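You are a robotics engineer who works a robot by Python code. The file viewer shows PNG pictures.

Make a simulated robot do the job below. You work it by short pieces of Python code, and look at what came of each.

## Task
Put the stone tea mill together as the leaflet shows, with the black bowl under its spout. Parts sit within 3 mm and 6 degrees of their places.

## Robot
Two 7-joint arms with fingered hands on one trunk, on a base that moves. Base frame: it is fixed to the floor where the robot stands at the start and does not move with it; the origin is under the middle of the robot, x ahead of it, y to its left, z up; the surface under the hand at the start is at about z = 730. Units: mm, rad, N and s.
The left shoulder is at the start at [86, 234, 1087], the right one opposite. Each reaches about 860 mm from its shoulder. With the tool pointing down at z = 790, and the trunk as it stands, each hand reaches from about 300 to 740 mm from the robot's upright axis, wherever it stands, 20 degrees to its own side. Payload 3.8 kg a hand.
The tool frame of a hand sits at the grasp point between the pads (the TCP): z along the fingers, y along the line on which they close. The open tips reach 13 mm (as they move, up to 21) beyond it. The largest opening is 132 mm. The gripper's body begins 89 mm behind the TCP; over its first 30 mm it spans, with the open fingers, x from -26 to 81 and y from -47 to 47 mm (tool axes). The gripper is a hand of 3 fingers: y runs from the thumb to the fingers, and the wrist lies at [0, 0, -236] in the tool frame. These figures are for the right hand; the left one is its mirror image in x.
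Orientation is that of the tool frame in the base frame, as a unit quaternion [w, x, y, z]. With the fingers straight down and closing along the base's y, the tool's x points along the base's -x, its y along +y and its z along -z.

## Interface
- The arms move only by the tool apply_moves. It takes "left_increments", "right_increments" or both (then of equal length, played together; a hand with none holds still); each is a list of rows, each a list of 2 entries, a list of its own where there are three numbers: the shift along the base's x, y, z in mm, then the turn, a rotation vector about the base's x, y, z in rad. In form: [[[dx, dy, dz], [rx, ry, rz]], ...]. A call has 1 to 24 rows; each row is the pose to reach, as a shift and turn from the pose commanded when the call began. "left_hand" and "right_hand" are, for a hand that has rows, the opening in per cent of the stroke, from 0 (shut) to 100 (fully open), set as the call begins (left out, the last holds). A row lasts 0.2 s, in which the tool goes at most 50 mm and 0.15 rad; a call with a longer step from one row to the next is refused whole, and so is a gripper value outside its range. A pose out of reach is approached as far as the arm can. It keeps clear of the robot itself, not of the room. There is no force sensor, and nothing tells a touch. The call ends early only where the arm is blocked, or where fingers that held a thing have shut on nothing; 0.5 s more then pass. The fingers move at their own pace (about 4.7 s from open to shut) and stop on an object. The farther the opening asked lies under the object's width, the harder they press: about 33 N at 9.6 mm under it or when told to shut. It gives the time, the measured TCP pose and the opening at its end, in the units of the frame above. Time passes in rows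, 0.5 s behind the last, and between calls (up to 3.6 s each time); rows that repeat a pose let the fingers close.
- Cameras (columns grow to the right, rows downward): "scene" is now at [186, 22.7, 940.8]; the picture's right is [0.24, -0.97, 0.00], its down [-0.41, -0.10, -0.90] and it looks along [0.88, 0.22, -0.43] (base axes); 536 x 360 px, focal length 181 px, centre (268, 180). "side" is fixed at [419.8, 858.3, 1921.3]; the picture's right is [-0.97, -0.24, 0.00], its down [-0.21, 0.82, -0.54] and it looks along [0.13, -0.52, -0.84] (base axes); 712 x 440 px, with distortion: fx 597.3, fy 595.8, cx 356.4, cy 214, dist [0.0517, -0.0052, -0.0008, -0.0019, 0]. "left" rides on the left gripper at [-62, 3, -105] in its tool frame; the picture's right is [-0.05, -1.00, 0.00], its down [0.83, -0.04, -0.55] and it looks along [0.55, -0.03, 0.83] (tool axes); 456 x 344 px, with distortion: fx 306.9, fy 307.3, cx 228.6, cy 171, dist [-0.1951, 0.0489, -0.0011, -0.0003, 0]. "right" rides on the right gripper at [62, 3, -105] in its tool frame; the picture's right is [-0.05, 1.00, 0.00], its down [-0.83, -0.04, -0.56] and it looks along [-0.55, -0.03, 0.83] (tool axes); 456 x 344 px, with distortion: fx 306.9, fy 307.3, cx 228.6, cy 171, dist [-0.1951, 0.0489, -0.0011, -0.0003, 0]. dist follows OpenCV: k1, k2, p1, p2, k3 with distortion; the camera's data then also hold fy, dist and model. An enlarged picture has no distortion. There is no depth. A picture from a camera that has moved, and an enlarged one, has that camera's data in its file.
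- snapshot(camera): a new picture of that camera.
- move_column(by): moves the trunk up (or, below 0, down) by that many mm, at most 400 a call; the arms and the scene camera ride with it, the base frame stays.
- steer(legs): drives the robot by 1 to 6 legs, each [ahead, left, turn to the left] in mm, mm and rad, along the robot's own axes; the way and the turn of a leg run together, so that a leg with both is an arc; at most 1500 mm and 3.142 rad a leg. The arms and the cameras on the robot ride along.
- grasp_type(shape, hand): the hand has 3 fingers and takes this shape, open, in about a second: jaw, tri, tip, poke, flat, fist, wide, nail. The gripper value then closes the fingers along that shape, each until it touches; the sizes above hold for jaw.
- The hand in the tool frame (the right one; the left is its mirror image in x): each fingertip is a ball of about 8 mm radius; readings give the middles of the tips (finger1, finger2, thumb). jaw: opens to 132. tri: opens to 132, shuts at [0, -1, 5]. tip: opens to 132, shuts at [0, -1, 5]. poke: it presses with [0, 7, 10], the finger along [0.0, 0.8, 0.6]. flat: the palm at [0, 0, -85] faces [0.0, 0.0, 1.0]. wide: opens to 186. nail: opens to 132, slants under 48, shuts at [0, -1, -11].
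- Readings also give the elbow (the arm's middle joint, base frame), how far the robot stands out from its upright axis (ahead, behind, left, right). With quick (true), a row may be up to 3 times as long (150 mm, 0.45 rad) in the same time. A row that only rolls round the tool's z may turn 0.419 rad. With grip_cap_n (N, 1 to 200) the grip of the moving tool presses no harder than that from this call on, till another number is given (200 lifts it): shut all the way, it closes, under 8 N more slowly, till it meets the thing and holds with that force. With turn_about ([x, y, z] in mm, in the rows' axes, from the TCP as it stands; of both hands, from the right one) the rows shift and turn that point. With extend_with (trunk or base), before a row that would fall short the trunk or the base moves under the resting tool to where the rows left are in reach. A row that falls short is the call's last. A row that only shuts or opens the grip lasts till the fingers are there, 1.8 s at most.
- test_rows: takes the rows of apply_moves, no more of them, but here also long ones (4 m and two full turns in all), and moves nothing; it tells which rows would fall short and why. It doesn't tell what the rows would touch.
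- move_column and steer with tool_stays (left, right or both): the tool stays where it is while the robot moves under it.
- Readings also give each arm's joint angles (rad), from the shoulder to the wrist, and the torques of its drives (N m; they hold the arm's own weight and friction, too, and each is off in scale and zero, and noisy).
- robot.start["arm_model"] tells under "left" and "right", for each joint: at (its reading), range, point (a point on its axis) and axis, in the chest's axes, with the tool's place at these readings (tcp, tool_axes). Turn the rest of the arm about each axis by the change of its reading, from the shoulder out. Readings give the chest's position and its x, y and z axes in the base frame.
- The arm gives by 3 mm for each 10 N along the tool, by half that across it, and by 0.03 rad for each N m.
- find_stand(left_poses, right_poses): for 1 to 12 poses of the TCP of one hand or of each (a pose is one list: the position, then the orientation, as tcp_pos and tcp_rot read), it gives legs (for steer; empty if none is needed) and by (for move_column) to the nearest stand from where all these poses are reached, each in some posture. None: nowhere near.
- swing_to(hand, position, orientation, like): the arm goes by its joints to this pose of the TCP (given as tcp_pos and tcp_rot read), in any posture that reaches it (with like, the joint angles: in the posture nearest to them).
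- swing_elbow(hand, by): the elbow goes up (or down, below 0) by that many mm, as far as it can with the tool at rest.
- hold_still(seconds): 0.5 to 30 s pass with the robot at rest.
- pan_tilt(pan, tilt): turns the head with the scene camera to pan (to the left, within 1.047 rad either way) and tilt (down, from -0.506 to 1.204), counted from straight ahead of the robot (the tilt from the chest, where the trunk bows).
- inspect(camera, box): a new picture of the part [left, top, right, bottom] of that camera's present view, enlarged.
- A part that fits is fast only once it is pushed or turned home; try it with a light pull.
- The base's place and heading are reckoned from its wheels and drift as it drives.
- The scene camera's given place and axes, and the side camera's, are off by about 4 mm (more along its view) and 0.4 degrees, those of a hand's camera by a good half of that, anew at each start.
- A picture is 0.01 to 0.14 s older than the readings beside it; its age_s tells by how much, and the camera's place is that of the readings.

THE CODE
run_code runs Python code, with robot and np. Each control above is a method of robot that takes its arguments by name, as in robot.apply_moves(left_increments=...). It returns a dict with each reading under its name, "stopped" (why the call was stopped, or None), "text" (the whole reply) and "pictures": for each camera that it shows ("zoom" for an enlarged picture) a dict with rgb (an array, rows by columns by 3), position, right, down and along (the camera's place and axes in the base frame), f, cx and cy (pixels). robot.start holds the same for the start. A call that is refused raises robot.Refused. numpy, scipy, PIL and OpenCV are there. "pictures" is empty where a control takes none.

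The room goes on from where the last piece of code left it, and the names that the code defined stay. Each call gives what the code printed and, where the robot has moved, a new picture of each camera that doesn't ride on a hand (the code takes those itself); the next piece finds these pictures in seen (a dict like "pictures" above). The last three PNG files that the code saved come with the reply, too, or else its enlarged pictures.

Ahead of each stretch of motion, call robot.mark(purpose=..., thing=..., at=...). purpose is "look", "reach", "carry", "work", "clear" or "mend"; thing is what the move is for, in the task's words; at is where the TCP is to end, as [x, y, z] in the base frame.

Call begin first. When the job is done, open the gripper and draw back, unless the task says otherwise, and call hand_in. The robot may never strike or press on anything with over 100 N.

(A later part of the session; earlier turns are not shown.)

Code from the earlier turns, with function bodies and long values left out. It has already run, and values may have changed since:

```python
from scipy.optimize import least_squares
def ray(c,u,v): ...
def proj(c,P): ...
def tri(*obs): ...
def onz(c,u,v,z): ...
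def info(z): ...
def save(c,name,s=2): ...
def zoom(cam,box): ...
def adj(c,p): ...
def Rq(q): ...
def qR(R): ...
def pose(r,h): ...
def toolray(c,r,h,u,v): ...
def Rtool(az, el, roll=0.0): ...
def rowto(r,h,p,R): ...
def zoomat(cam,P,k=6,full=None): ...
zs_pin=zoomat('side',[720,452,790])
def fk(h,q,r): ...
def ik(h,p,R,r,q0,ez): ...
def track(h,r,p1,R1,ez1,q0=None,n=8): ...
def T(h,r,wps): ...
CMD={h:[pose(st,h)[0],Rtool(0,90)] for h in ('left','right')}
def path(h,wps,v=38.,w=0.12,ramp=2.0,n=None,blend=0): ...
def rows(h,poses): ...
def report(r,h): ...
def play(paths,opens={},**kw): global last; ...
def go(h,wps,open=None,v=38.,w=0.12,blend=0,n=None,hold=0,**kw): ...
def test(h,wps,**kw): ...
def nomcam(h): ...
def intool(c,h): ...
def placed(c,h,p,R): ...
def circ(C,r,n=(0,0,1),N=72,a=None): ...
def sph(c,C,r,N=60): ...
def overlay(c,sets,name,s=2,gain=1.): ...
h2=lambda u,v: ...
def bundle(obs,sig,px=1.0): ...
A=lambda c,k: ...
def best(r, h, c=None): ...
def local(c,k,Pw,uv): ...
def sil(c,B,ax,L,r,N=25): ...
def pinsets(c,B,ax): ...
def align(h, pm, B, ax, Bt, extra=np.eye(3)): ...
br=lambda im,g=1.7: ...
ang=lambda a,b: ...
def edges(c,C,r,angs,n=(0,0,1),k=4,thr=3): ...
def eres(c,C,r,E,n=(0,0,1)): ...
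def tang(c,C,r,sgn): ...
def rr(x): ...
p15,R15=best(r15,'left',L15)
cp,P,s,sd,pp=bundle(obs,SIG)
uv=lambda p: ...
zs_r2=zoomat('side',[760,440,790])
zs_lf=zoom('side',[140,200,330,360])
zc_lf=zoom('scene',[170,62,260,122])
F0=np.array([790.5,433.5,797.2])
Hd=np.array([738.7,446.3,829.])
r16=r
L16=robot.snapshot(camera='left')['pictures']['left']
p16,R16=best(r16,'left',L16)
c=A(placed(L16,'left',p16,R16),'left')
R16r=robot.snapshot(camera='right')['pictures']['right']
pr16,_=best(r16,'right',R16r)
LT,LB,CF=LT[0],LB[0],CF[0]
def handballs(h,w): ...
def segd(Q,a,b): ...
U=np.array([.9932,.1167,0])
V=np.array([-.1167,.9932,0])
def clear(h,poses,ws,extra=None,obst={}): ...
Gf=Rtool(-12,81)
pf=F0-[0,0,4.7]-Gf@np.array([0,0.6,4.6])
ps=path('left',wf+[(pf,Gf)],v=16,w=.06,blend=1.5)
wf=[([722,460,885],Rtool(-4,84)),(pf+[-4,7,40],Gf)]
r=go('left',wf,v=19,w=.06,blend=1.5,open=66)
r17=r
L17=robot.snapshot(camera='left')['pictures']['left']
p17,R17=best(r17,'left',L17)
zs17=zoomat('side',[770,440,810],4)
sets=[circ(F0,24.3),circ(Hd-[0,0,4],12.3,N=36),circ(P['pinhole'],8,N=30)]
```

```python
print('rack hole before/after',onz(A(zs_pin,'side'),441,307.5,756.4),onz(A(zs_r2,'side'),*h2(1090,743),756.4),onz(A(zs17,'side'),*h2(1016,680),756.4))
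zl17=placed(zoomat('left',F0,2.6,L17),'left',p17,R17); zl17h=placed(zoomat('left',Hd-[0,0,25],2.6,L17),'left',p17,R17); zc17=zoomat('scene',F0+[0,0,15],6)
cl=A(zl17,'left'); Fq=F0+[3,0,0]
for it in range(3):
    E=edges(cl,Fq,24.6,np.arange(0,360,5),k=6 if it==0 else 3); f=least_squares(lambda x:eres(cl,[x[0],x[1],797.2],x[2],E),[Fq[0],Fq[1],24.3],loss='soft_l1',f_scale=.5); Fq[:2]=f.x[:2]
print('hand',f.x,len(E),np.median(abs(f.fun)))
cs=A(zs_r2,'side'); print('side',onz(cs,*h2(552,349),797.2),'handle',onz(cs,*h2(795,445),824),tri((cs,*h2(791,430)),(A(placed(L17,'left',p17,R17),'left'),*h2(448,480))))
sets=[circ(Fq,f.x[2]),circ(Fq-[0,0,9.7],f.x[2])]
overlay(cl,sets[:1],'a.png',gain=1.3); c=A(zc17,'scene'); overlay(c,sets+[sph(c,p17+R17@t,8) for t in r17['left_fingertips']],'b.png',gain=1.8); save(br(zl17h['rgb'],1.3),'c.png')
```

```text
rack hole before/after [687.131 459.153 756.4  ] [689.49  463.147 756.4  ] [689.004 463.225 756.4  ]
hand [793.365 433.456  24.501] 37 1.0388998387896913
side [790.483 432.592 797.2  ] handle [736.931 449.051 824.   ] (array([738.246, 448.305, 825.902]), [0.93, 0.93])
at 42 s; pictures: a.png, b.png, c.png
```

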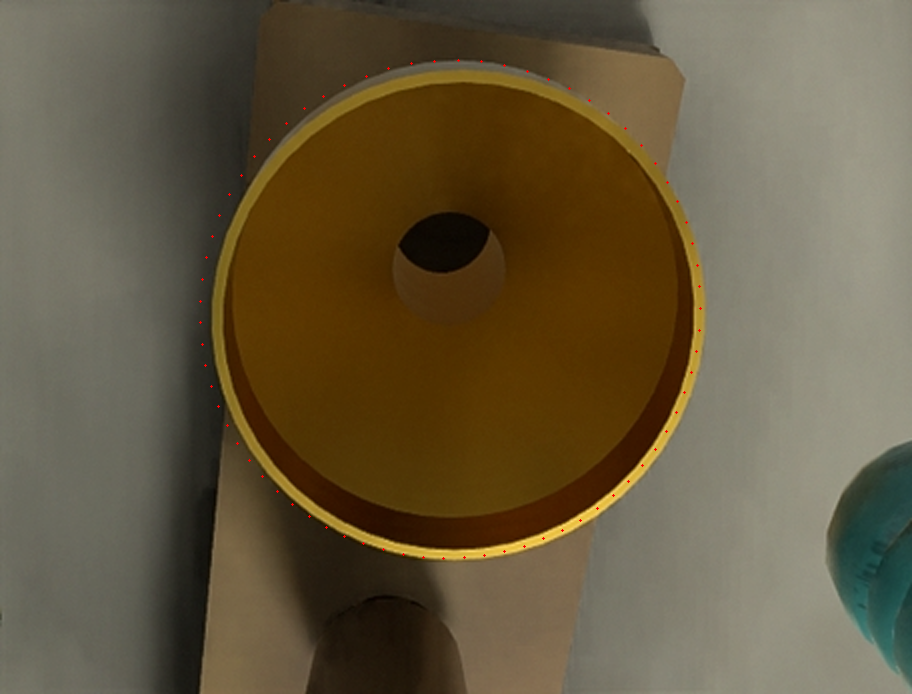

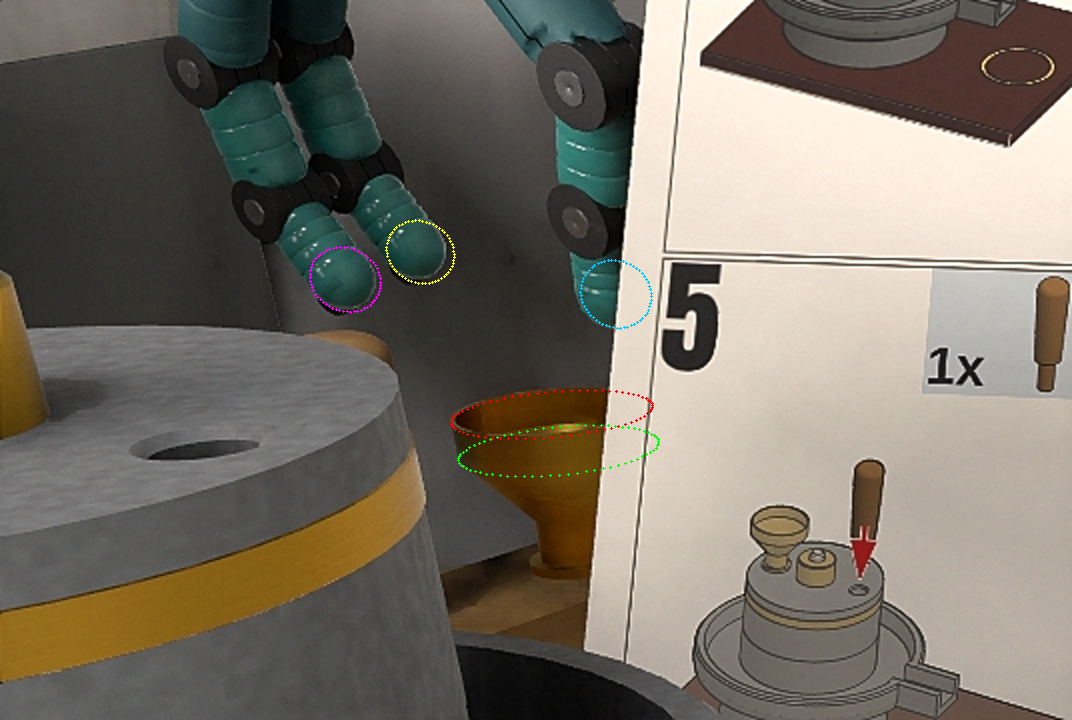

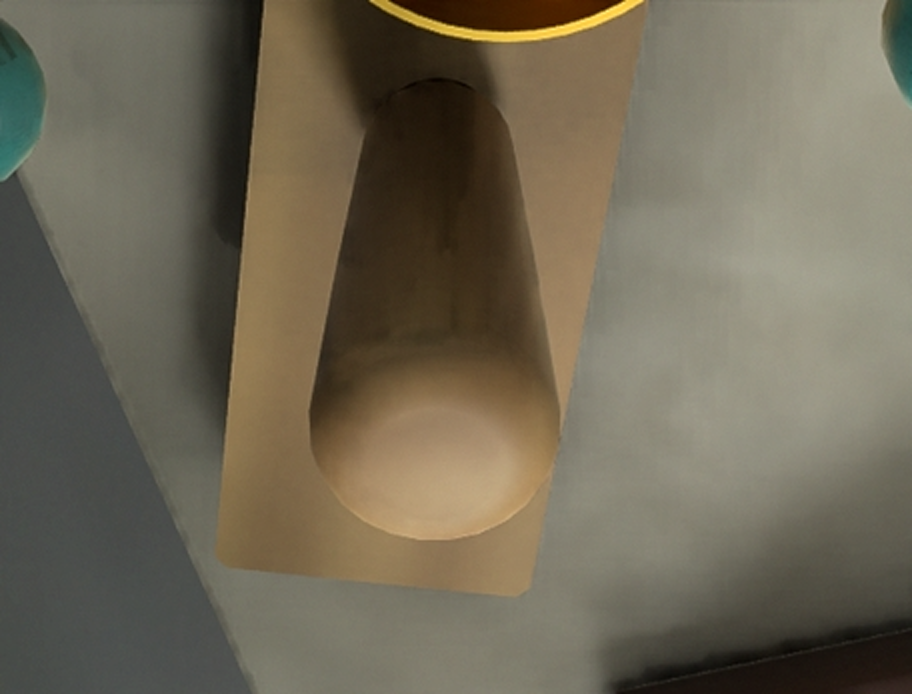

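```python
def fitpts(c,pts,z):
    Q=np.array([onz(c,*h2(u,v),z) for u,v in pts]); f=least_squares(lambda x:np.hypot(Q[:,0]-x[0],Q[:,1]-x[1])-x[2],[*Q.mean(0)[:2],10]); return np.array([f.x[0],f.x[1],z]),f.x[2]
Fq,rf=fitpts(cl,[(212,315),(706,315),(459,70),(455,560)],796.8); print(Fq,rf)
pf=Fq-[0,0,4.8]-Gf@np.array([0,0.7,4.6]); off=np.array([-0.6,0.9,0.3])
r=go('left',[(pf+off+[0,0.5,22],Gf),(pf+off,Gf)],v=13,blend=0.8,open=60); r18=r
L18=robot.snapshot(camera='left')['pictures']['left']; p18,R18=best(r18,'left',L18)
zl18=zoom('left',[108,62,348,243]); zc18=zoomat('scene',F0+[0,0,15],6)
overlay(A(placed(zl18,'left',p18,R18),'left'),[circ(Fq,rf)],'a.png',gain=1.3); c=A(zc18,'scene'); overlay(c,[circ(Fq,rf),circ(Fq-[0,0,9.7],rf)]+[sph(c,p18+R18@t,8) for t in r['left_fingertips']],'b.png',gain=2)
```

```text
[792.56  432.655 796.8  ] 24.27572913322769
left t 43.2 stopped None tcp [793.2 432.5 797.4] err [ 2.09  -0.52   0.557] rot err [0.003 0.004 0.003] w 59.6
  q [1.58, 1.15, -1.065, 1.058, -1.648, 1.356, -1.518] elbow [463.1, 486.1, 1053.3] tau [15.68, 6.32, 7.86, 0.17, -0.02, -0.28, -0.07] tips [[-12.4, 37.8, 4.3], [12.3, 37.2, 4.6], [0.1, -38.4, 3.4]] chest [172.7, 40.2, 1079.9] base [129.4, 41.8, 0.003]
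  est [793.2 432.5 797.4] [792.542 432.863 797.511] [793.607 431.258 797.217]
at 43 s; pictures: scene, side, a.png, b.png
```

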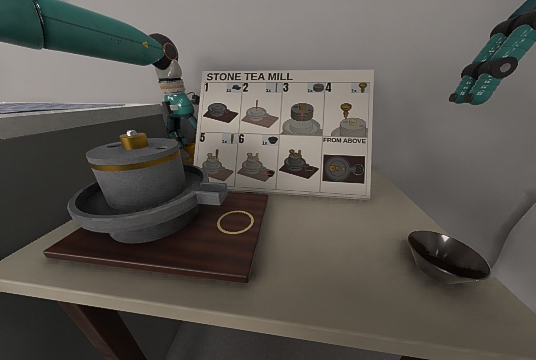

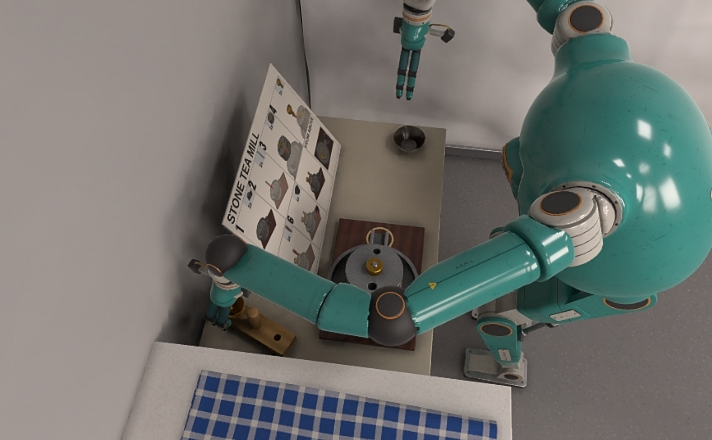

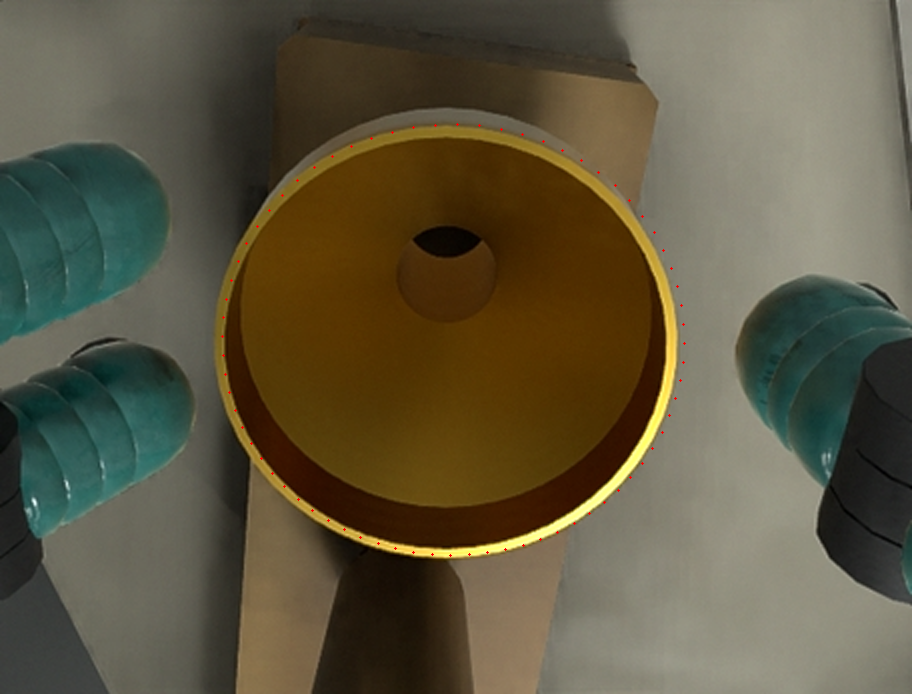

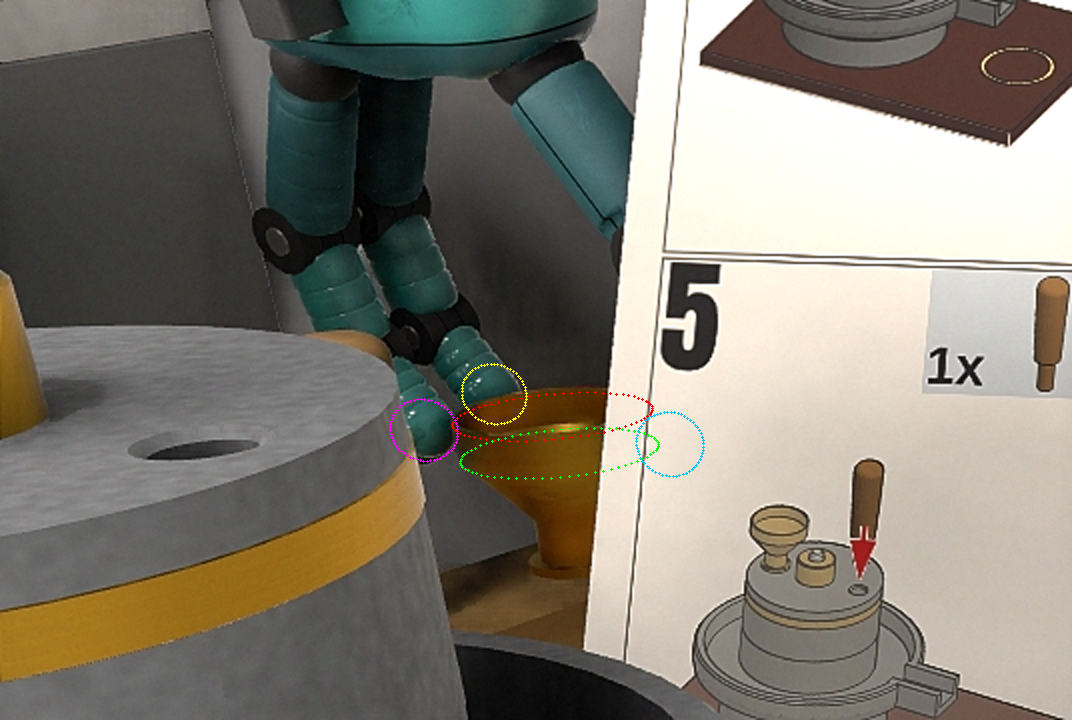

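```python
F18,rf=fitpts(A(placed(zl18,'left',p18,R18),'left'),[(216,341),(679,341),(448,124),(446,558)],796.9); d=F18-[0,0,4.8]-(p18+R18@np.array([0,0.7,4.6])); print(F18,rf,d)
r=go('left',[(CMD['left'][0]+d,Gf)],n=1,hold=4,open=0,grip_cap_n=12); r19=r
zl19=zoom('left',[108,62,348,243]); zc19=zoomat('scene',F0+[0,0,15],6); p19,R19=best(r19,'left',zl19)
save(br(zl19['rgb'],1.3),'a.png'); save(br(zc19['rgb'],2),'b.png')
```

```text
[792.471 433.264 796.9  ] 24.398848874035714 [-1.483  0.506 -0.732]
left t 44.7 stopped None tcp [790.9 432.2 796.9] err [ 1.273 -1.326  0.789] rot err [0.003 0.004 0.003] w 40.6
  q [1.576, 1.154, -1.065, 1.065, -1.646, 1.354, -1.515] elbow [460.0, 486.9, 1049.8] tau [15.96, 6.07, 7.85, 0.11, -0.03, -0.25, -0.05] tips [[-12.2, 28.1, 5.3], [12.0, 27.5, 4.5], [-0.4, -28.8, 4.0]] chest [172.7, 40.1, 1079.9] base [129.4, 41.7, 0.003]
  est [790.9 432.2 796.9] [791.094 432.985 796.471] [790.484 432.843 795.965]
at 45 s; pictures: scene, side, a.png, b.png
```

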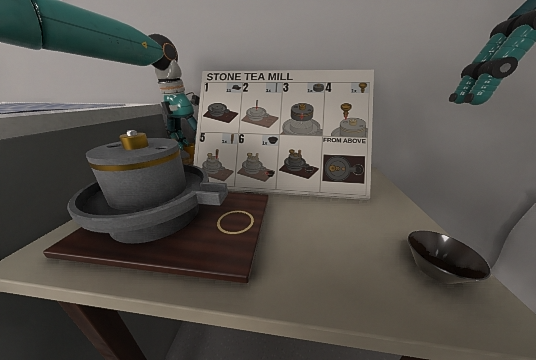

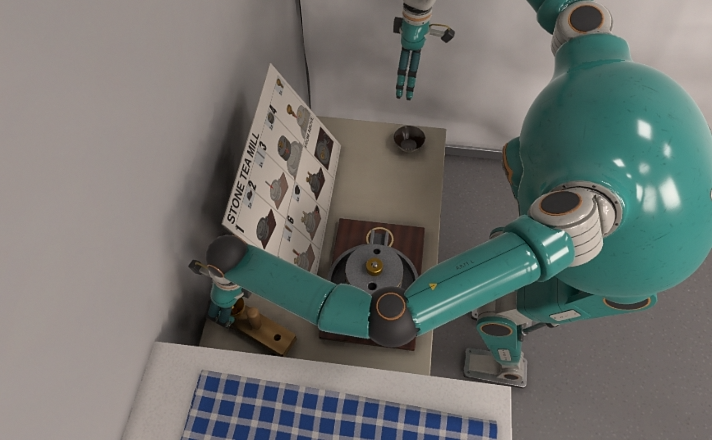

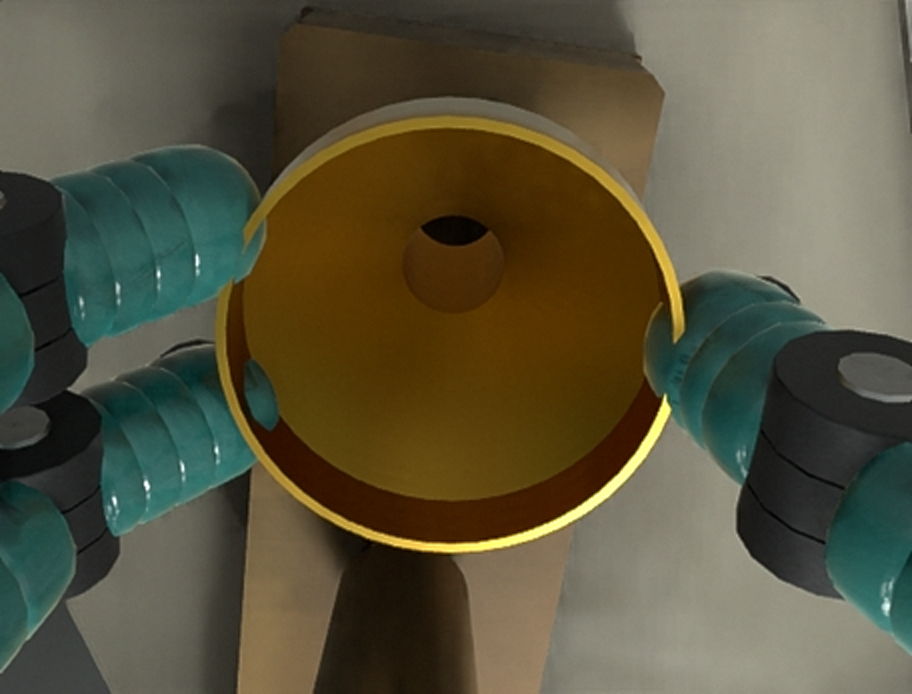

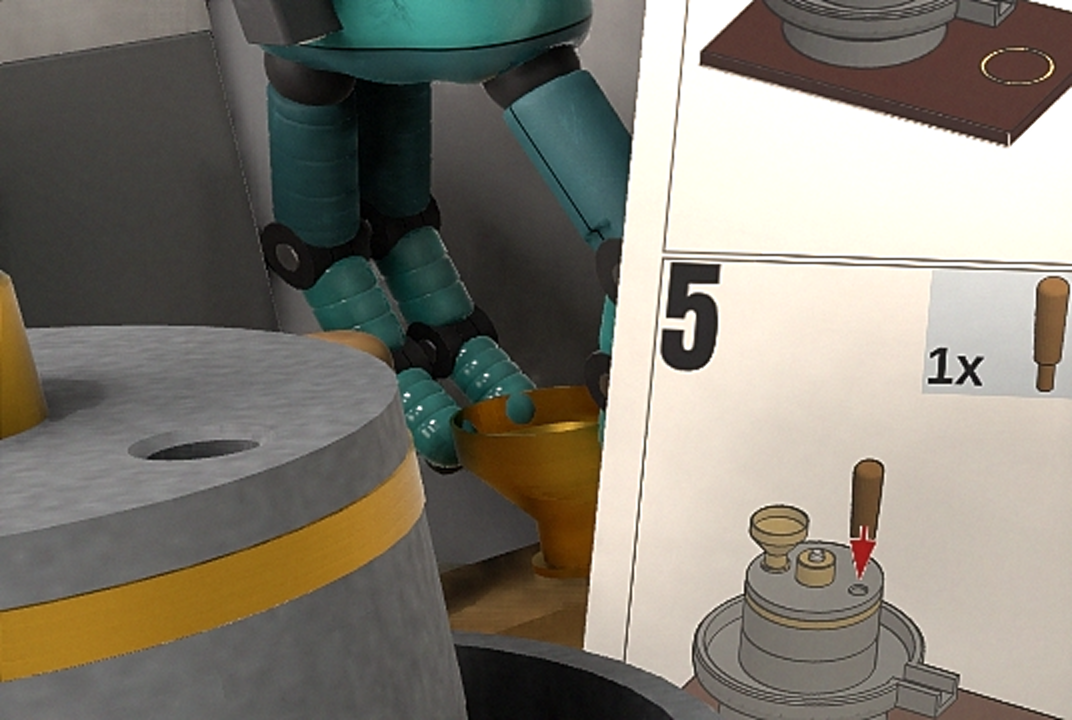

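```python
F19,rf=fitpts(A(placed(zl19,'left',p19,R19),'left'),[(217,334),(685,334),(452,115),(448,553)],797.0); fun_t=R19.T@(F19-p19); fun_ax=R19.T@np.array([0,0,1.]); print(F19,rf,fun_t,fun_ax)
robot.mark(purpose='carry',thing='funnel into the upper stone',at=[519,359,913])
pc=CMD['left'][0]
r=play({'left':[(pc+[0,0,d],Gf) for d in (2,6,11,17,24)]}); r20=r
zl20=zoom('left',[108,62,348,243]); zc20=zoomat('scene',F0+[0,0,15],6); save(br(np.hstack([zl19['rgb'],zl20['rgb']]),1.3),'a.png'); save(br(zc20['rgb'],2),'b.png')
Gf2=Rtool(-5,81); Bh=P['big3']+[1.2,-0.3,0]
tg=Bh+[0,0,58+10]-Gf2@fun_t+[0,0.9,0]
wc=[([783,456,880],Gf),([735,458,935],Rtool(-10,81)),([600,400,962],Gf2),(tg,Gf2)]
fb=np.array([np.r_[fun_t-fun_ax*d,q] for d,q in ((5,25),(20,17),(38,12),(50,9))])
clear('left',path('left',wc,v=22,blend=1.6),41,fb,{'handle':([738.7,448.5,760],[738.7,448.5,820],12.5),'stone':([522,322,780],[522,322,840],58)})
```

```text
[791.274 433.183 797.   ] 24.310281604814993 [-0.415  0.59  -0.496] [-0.153  0.002 -0.988]
left t 46.1 stopped None tcp [791.7 432.9 819.7] err [ 2.073 -0.626 -0.411] rot err [0.003 0.004 0.003] w 40.8
  q [1.611, 1.171, -1.056, 1.072, -1.639, 1.398, -1.515] elbow [461.0, 489.1, 1064.3] tau [16.46, 6.01, 8.22, 0.06, 0.05, -0.17, -0.07] tips [[-12.2, 28.1, 5.3], [12.0, 27.5, 4.5], [-0.4, -28.8, 4.0]] chest [172.7, 40.1, 1079.9] base [129.4, 41.8, 0.003]
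x y z leaflet wall counter handle stone
[[789. 435. 825.  30.  18.  62.  15. 188.]
 [787. 441. 840.  30.  19.  56.  15. 191.]
 [784. 448. 859.  28.  21.  49.  20. 194.]
 [778. 453. 878.  29.  27.  43.  19. 195.]
 [768. 456. 895.  34.  36.  44.  19. 193.]
 [756. 457. 911.  42.  48.  47.  24. 188.]
 [741. 456. 924.  50.  63.  51.  34. 179.]
 [724. 452. 934.  58.  80.  57.  45. 169.]
 [706. 446. 941.  68.  98.  64.  56. 156.]
 [687. 438. 945.  77. 118.  71.  70. 141.]
 [668. 429. 948.  87. 138.  78.  86. 124.]
 [649. 421. 952.  97. 157.  85. 103. 107.]
 [630. 413. 956. 108. 177.  92. 121.  90.]
 [611. 405. 958. 120. 197.  98. 139.  73.]
 [593. 396. 957. 132. 216. 104. 156.  56.]
 [574. 387. 955. 144. 236. 108. 173.  39.]
 [556. 378. 950. 155. 255. 113. 190.  22.]
 [538. 368. 944. 167. 274. 118. 206.   7.]
 [524. 361. 941. 177. 289. 121. 217.  -2.]
 [520. 359. 939. 180. 293. 123. 221.  -4.]]
at 46 s; pictures: scene, side, a.png, b.png
```

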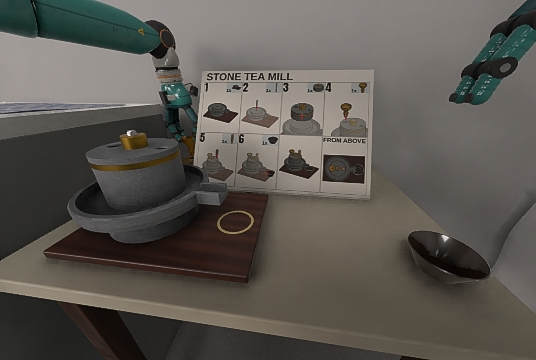

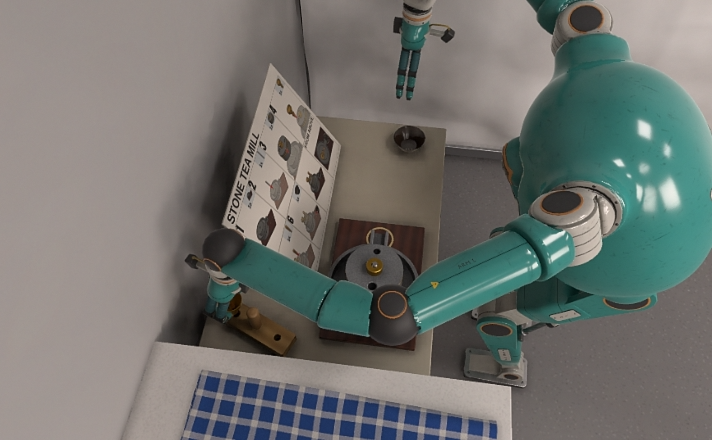

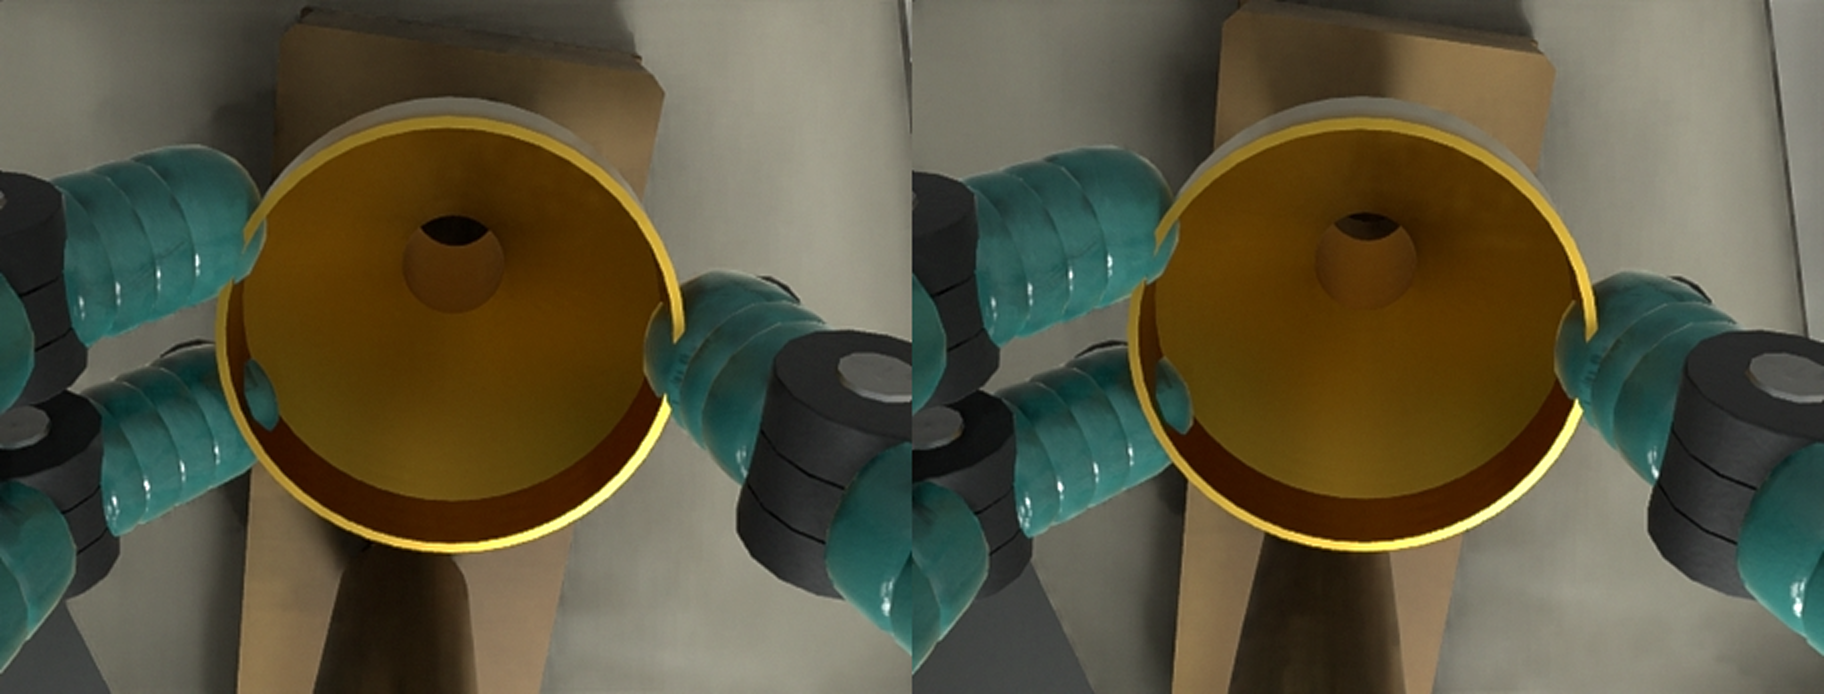

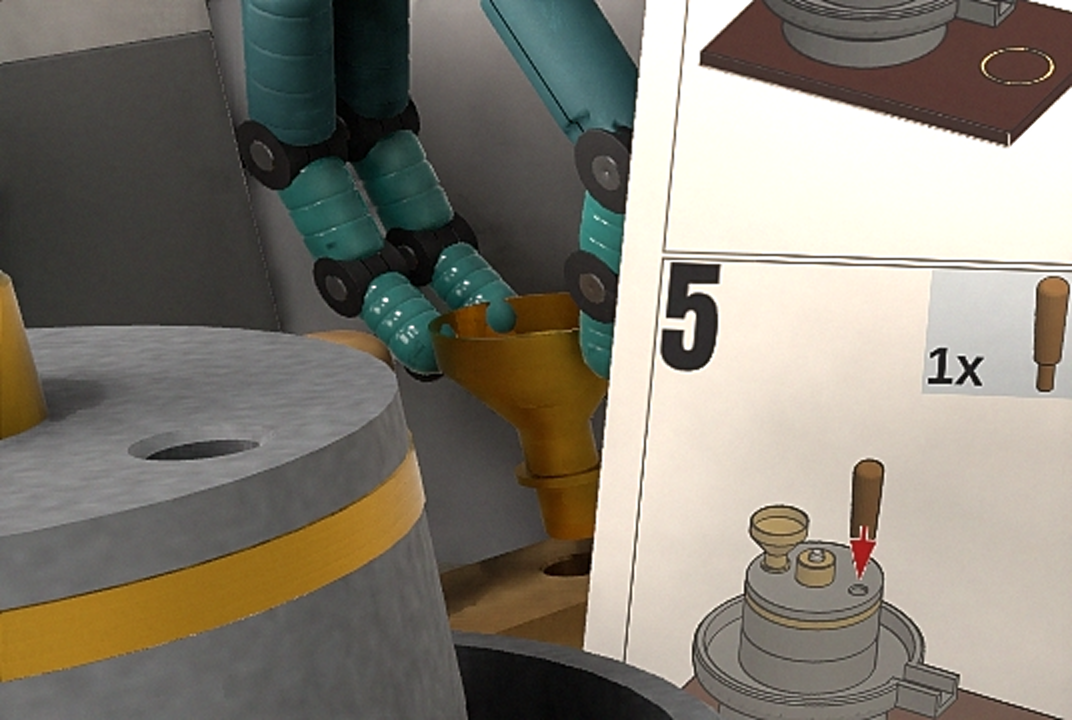

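```python
r=go('left',wc,v=26,blend=1.4); r21=r
zl21=zoom('left',[108,32,348,213]); zc21=zoomat('scene',Bh+[0,0,35],4.5); zs21=zoomat('side',Bh+[0,0,20]); p21,R21=best(r21,'left',zl21)
save(br(zl21['rgb'],1.3),'a.png'); save(br(zc21['rgb'],1.7),'b.png'); save(br(zs21['rgb'],1.7),'c.png')
```

```text
left t 49.7 stopped None tcp [519.3 358.8 937.7] err [-0.27  -0.342 -1.701] rot err [ 0.007  0.002 -0.002] w 40.8
  q [1.593, 1.902, -0.902, 2.353, -1.332, 1.424, -0.74] elbow [280.8, 582.9, 1174.7] tau [6.59, 4.43, 7.32, -1.71, -0.03, -0.19, -0.11] tips [[-12.2, 28.1, 5.3], [12.0, 27.5, 4.5], [-0.4, -28.8, 4.0]] chest [172.9, 41.1, 1077.9] base [129.4, 41.8, 0.003]
  est [519.3 358.8 937.7] [519.473 359.818 936.757] [519.549 359.003 938.429]
at 50 s; pictures: scene, side, a.png, b.png, c.png
```

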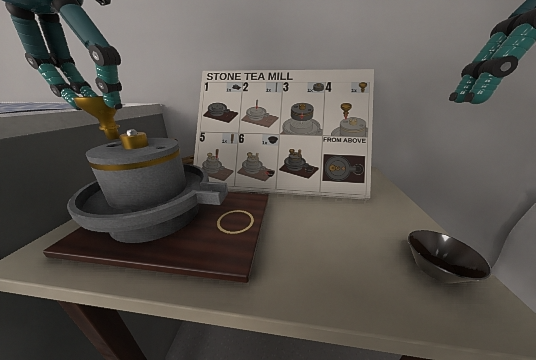

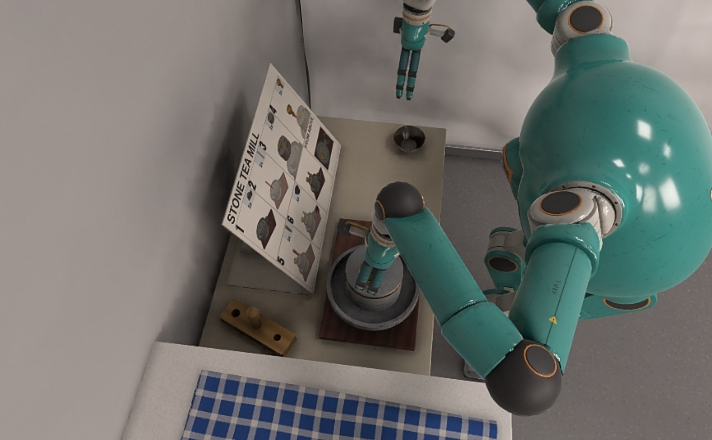

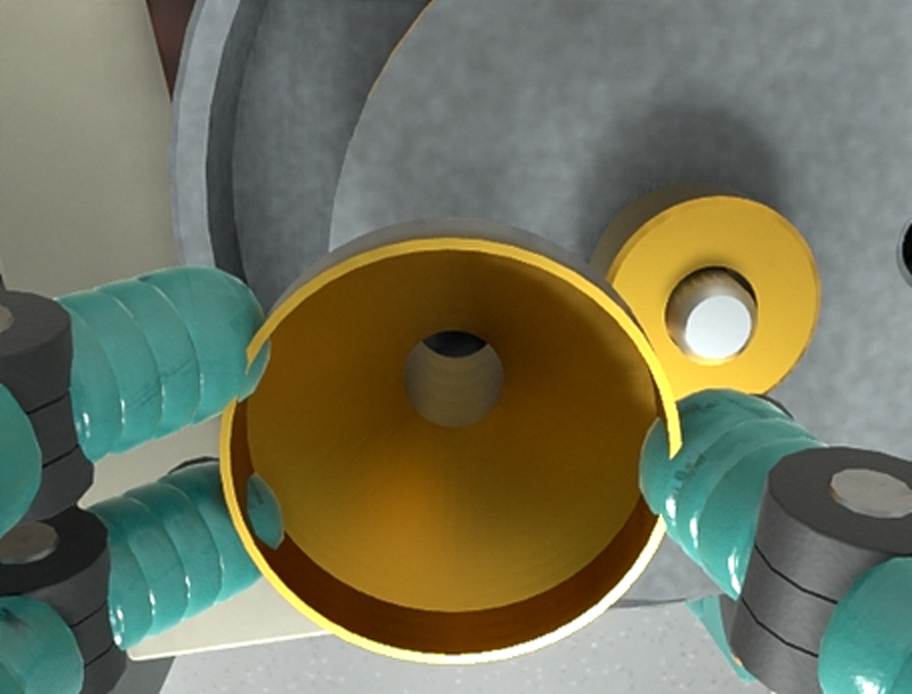

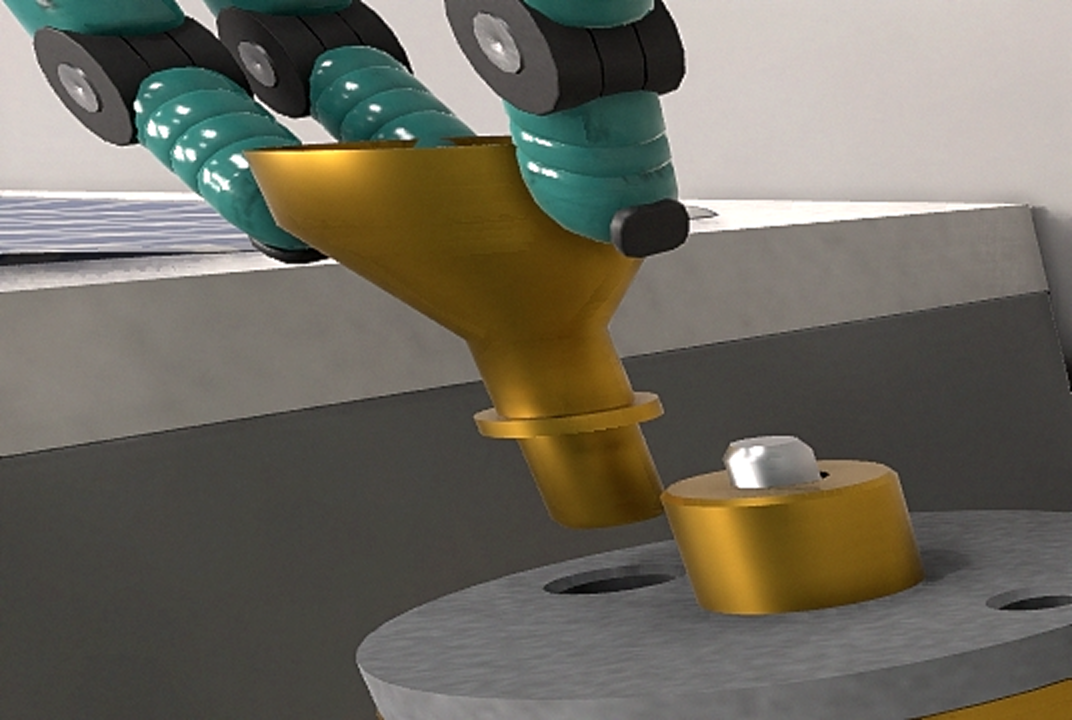

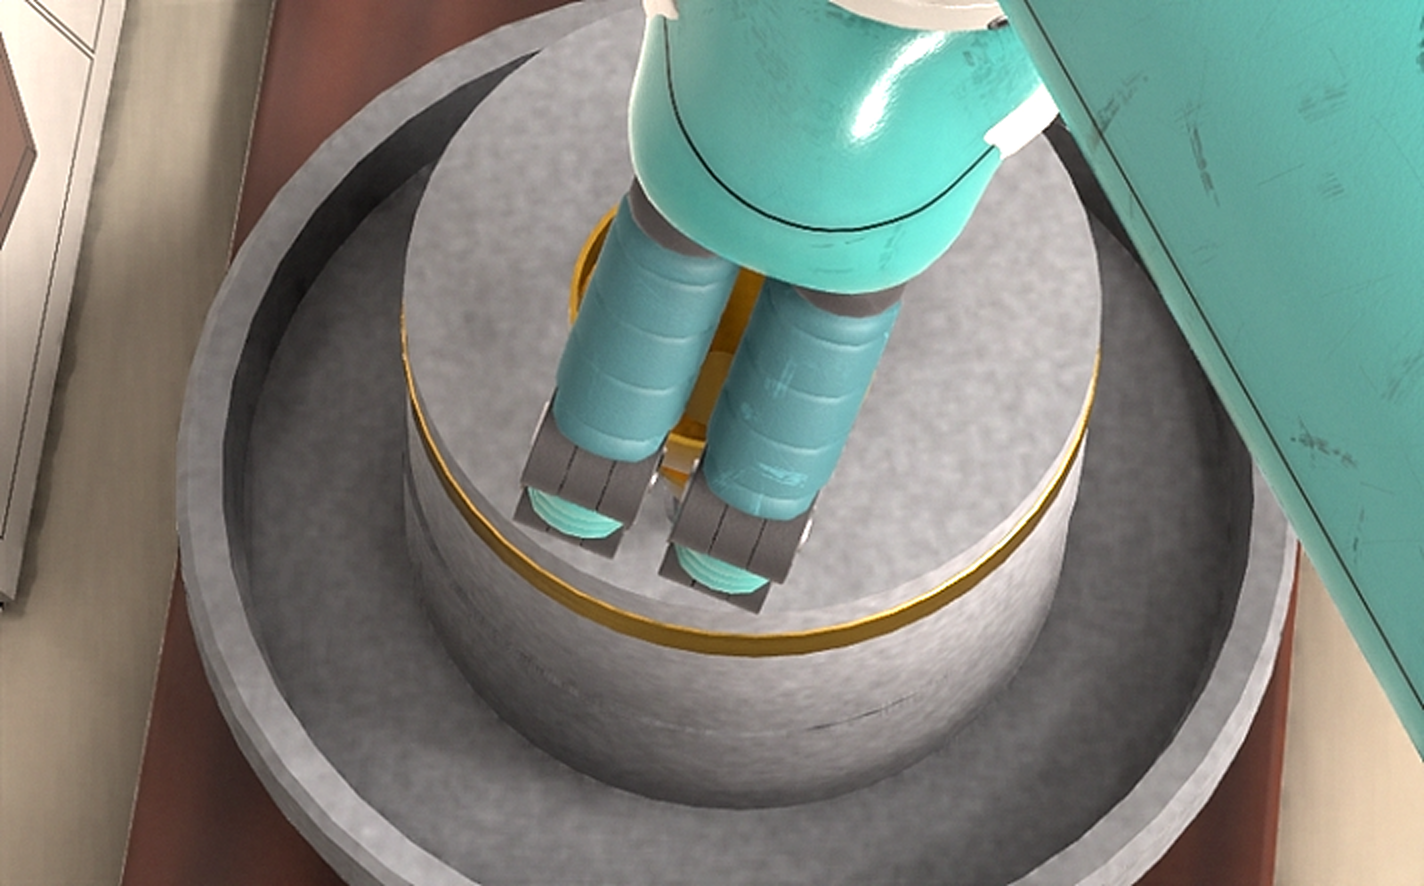

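```python
c18=A(placed(zl18,'left',p18,R18),'left'); o,d=ray(c18,*h2(447,273)); t=((F18-o)[:2]@d[:2])/(d[:2]@d[:2]); s_th=F18[2]-(o+t*d)[2]; print('throat depth',s_th)
Cst=P['big3']+(P['small3']-P['big3'])*36.9/78.1; hubtop=np.r_[Cst[:2],871.8+18.4]; B3=P['big3']; print(hubtop)
cl=local(placed(zl21,'left',p21,R21),'left',hubtop,h2(711,311)); cc=local(zc21,'scene',B3,h2(613,579))
print('pin check',proj(cc,P['pin3'])*2+.5,proj(cl,P['pin3'])*2+.5)
def ondisc(c,u,v,C,n):
    o,d=ray(c,u,v); return np.linalg.norm(o+d*((C-o)@n)/(d@n)-C)
def rr(x):
    Tt=x[:3]; n=np.r_[x[3:5],1];n/=np.linalg.norm(n)
    r=[(ondisc(cl,*h2(u,v),Tt,n)-24.33)/0.15 for u,v in ((220,452),(682,452),(452,237),(452,664))]
    r+=list((proj(cl,Tt-n*s_th)[0]-h2(454,378))/0.7)
    for s_,uv_ in zip(x[5:8],((537,334),(568,408),(612,517))): r+=list((proj(cc,Tt-n*s_)[0]-h2(*uv_))/1.)
    pc_=proj(cc,circ(Tt,24.33,n,N=720)); r+=list((pc_[pc_[:,0].argmin()]-h2(243,152))/1.)
    return np.array(r)
f=least_squares(rr,np.r_[p21+R21@fun_t,0,0,27,39,56],diff_step=None); print(f.x,f.fun)
n=np.r_[f.x[3:5],1];n/=np.linalg.norm(n); Ft=f.x[:3]; Fb=Ft-n*f.x[7]; print(Fb-B3,np.degrees(n[:2]),R21.T@n, R21.T@(Ft-p21))
sets=[circ(Ft,24.33,n),circ(Fb,7,n,30),circ(Ft-n*f.x[6],11.8,n,30),circ(B3,9.5,N=30),circ(hubtop,16,N=40),circ(np.r_[Cst[:2],871.8],56.5)]
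overlay(cl,sets,'a.png',gain=1.3);overlay(cc,sets,'b.png',gain=1.7)
```

```text
throat depth 30.388424521372713
[522.886 322.113 890.2  ]
left shift px [-0.231 -2.983]
scene shift px [4.99 2.68]
pin check [[762.356 441.167]] [[720.731 322.817]]
[519.559 359.753 939.247  -0.035   0.023  28.054  39.626  57.447] [-0.321 -1.296 -0.747  1.343  1.711 -2.407 -1.039  0.435 -1.032  0.433 -0.316  0.133 -4.582 -0.379]
[ 2.836 -0.644  9.895] [-2.023  1.292] [-0.116  0.024 -0.993] [-0.315  0.563 -1.586]
at 50 s; pictures: a.png, b.png
```

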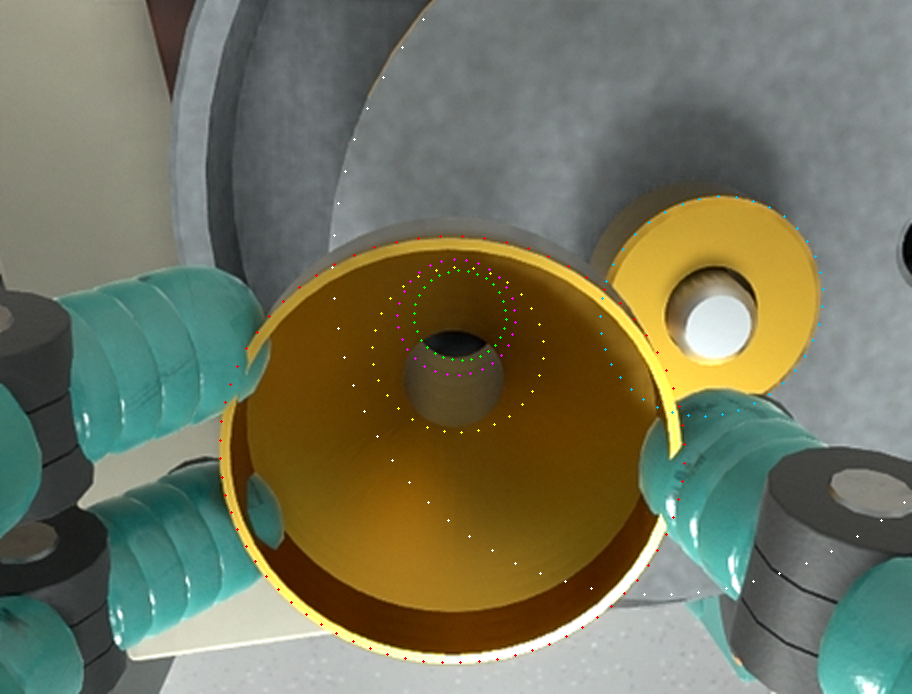

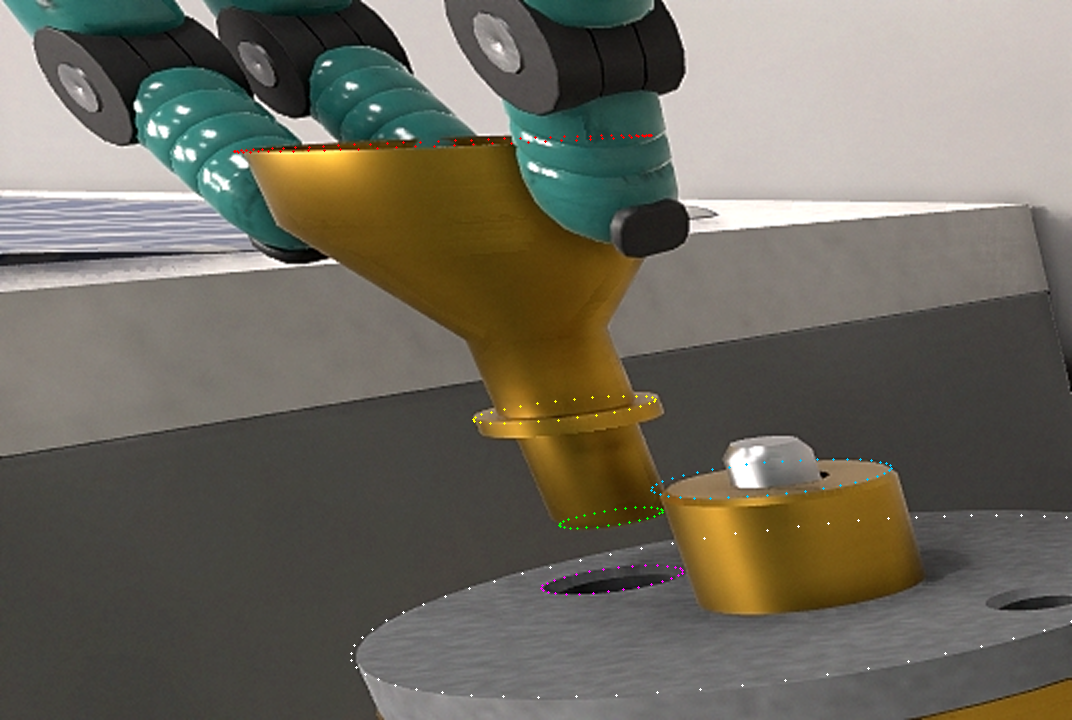

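```python
n2=np.array([-0.038,0.006,1]);n2/=np.linalg.norm(n2)
pn,Rn=align('left',p21,Fb+[0.1,0.2,0],n2,B3+[0,0,2.0]); print(pn-CMD['left'][0])
r=go('left',[(pn,Rn)],n=3); r22=r
zl22=zoom('left',[108,32,348,213]); zc22=zoomat('scene',Bh+[0,0,35],4.5); p22,R22=best(r22,'left',zl22)
save(br(zl22['rgb'],1.3),'a.png'); save(br(zc22['rgb'],1.7),'b.png')
```

```text
[-0.816  0.109 -7.848]
left t 50.6 stopped None tcp [519.9 359.2 933.1] err [ 1.146 -0.051  1.547] rot err [-0.001 -0.001 -0.003] w 40.8
  q [1.585, 1.878, -0.909, 2.332, -1.326, 1.443, -0.745] elbow [286.2, 579.9, 1169.7] tau [6.76, 4.35, 7.53, -1.18, -0.18, -0.21, -0.01] tips [[-12.2, 28.1, 5.3], [12.0, 27.5, 4.5], [-0.4, -28.8, 4.0]] chest [173.0, 41.1, 1077.9] base [129.4, 41.8, 0.003]
  est [519.9 359.2 933.1] [519.526 359.918 931.226] [518.948 357.95  932.921]
at 51 s; pictures: scene, side, a.png, b.png
```

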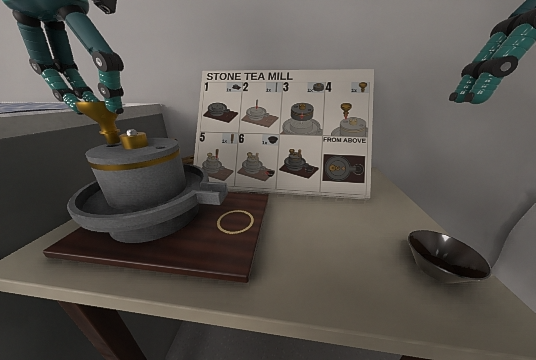

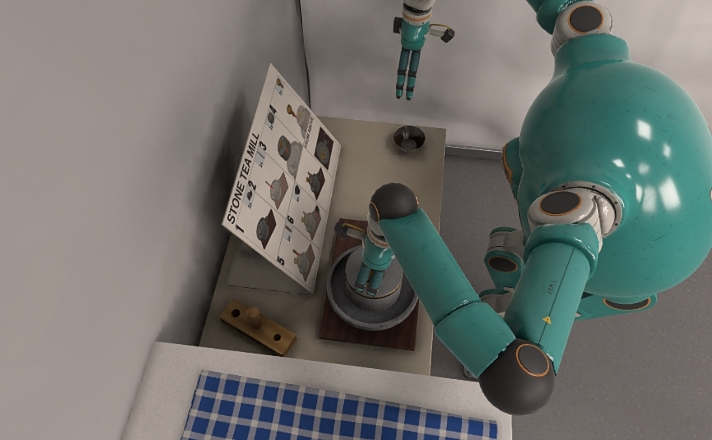

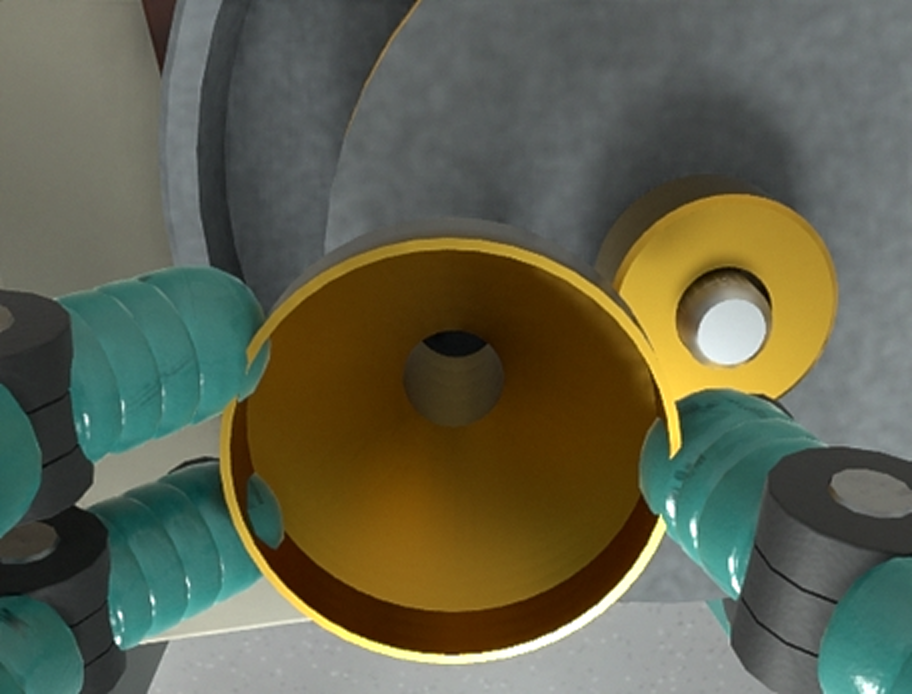

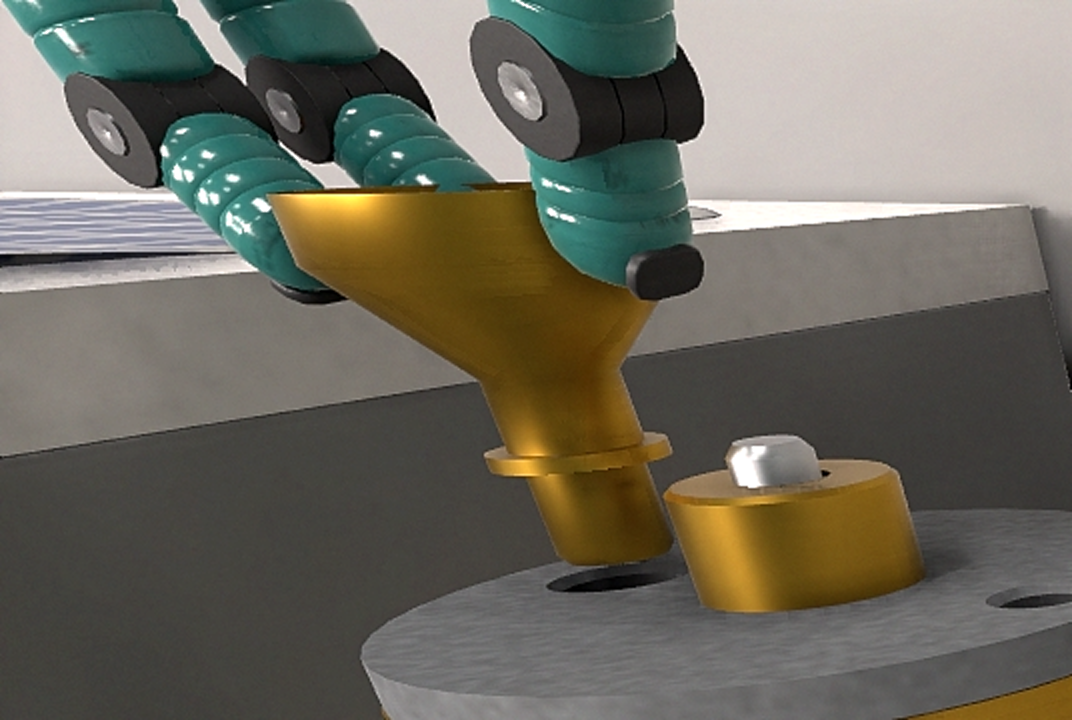

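```python
tip_px=proj(cl,Fb)[0]
cl2=local(placed(zl22,'left',p22,R22),'left',hubtop,h2(725,314)); cc2=local(zc22,'scene',B3,h2(616,577))
Fb2,e=tri((cl2,*tip_px),(cc2,*h2(617,553))); print(Fb2-B3,e)
print(onz(cl2,*tip_px,Fb2[2])-B3, onz(cl2,tip_px[0]-2.3,tip_px[1]+2.5,Fb2[2])-B3)
print(proj(cc2,[B3+[0,0,Fb2[2]-B3[2]+k] for k in (0,17.8,29.4)])*2+.5)
```

```text
left shift px [ 3.242 -1.146]
scene shift px [4.658 2.418]
[1.45  0.069 3.802] [0.12, 0.12]
[1.347 0.142 3.802] [0.596 0.88  3.802]
[[607.851 554.95 ]
 [568.369 448.124]
 [541.4   375.152]]
at 51 s; pictures: none, as the robot has not moved
```

```python
pc,Rc=CMD['left']; pc=pc+[-1.25,0.1,0]
r=play({'left':[(pc-[0,0,d],Rc) for d in (1,4,8,12,16,19.5,22)]}); r23=r
zl23=zoom('left',[108,32,348,213]); zc23=zoomat('scene',Bh+[0,0,25],5); p23,R23=best(r23,'left',zl23)
save(br(zl23['rgb'],1.3),'a.png'); save(br(zc23['rgb'],1.7),'b.png')
```

```text
left t 52.2 stopped None tcp [518.1 359.3 912.9] err [ 0.596 -0.051  3.347] rot err [-0.002 -0.005 -0.003] w 40.9
  q [1.539, 1.876, -0.934, 2.354, -1.382, 1.389, -0.731] elbow [288.8, 581.1, 1169.1] tau [4.9, 3.74, 5.23, -0.79, -0.05, -0.17, 0.05] tips [[-12.2, 28.1, 5.3], [12.0, 27.5, 4.5], [-0.4, -28.8, 4.0]] chest [172.6, 40.8, 1078.0] base [129.4, 41.7, 0.003]
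  est [518.1 359.3 912.9] [518.782 360.325 910.883] [517.484 358.264 910.033]
at 52 s; pictures: scene, side, a.png, b.png
```

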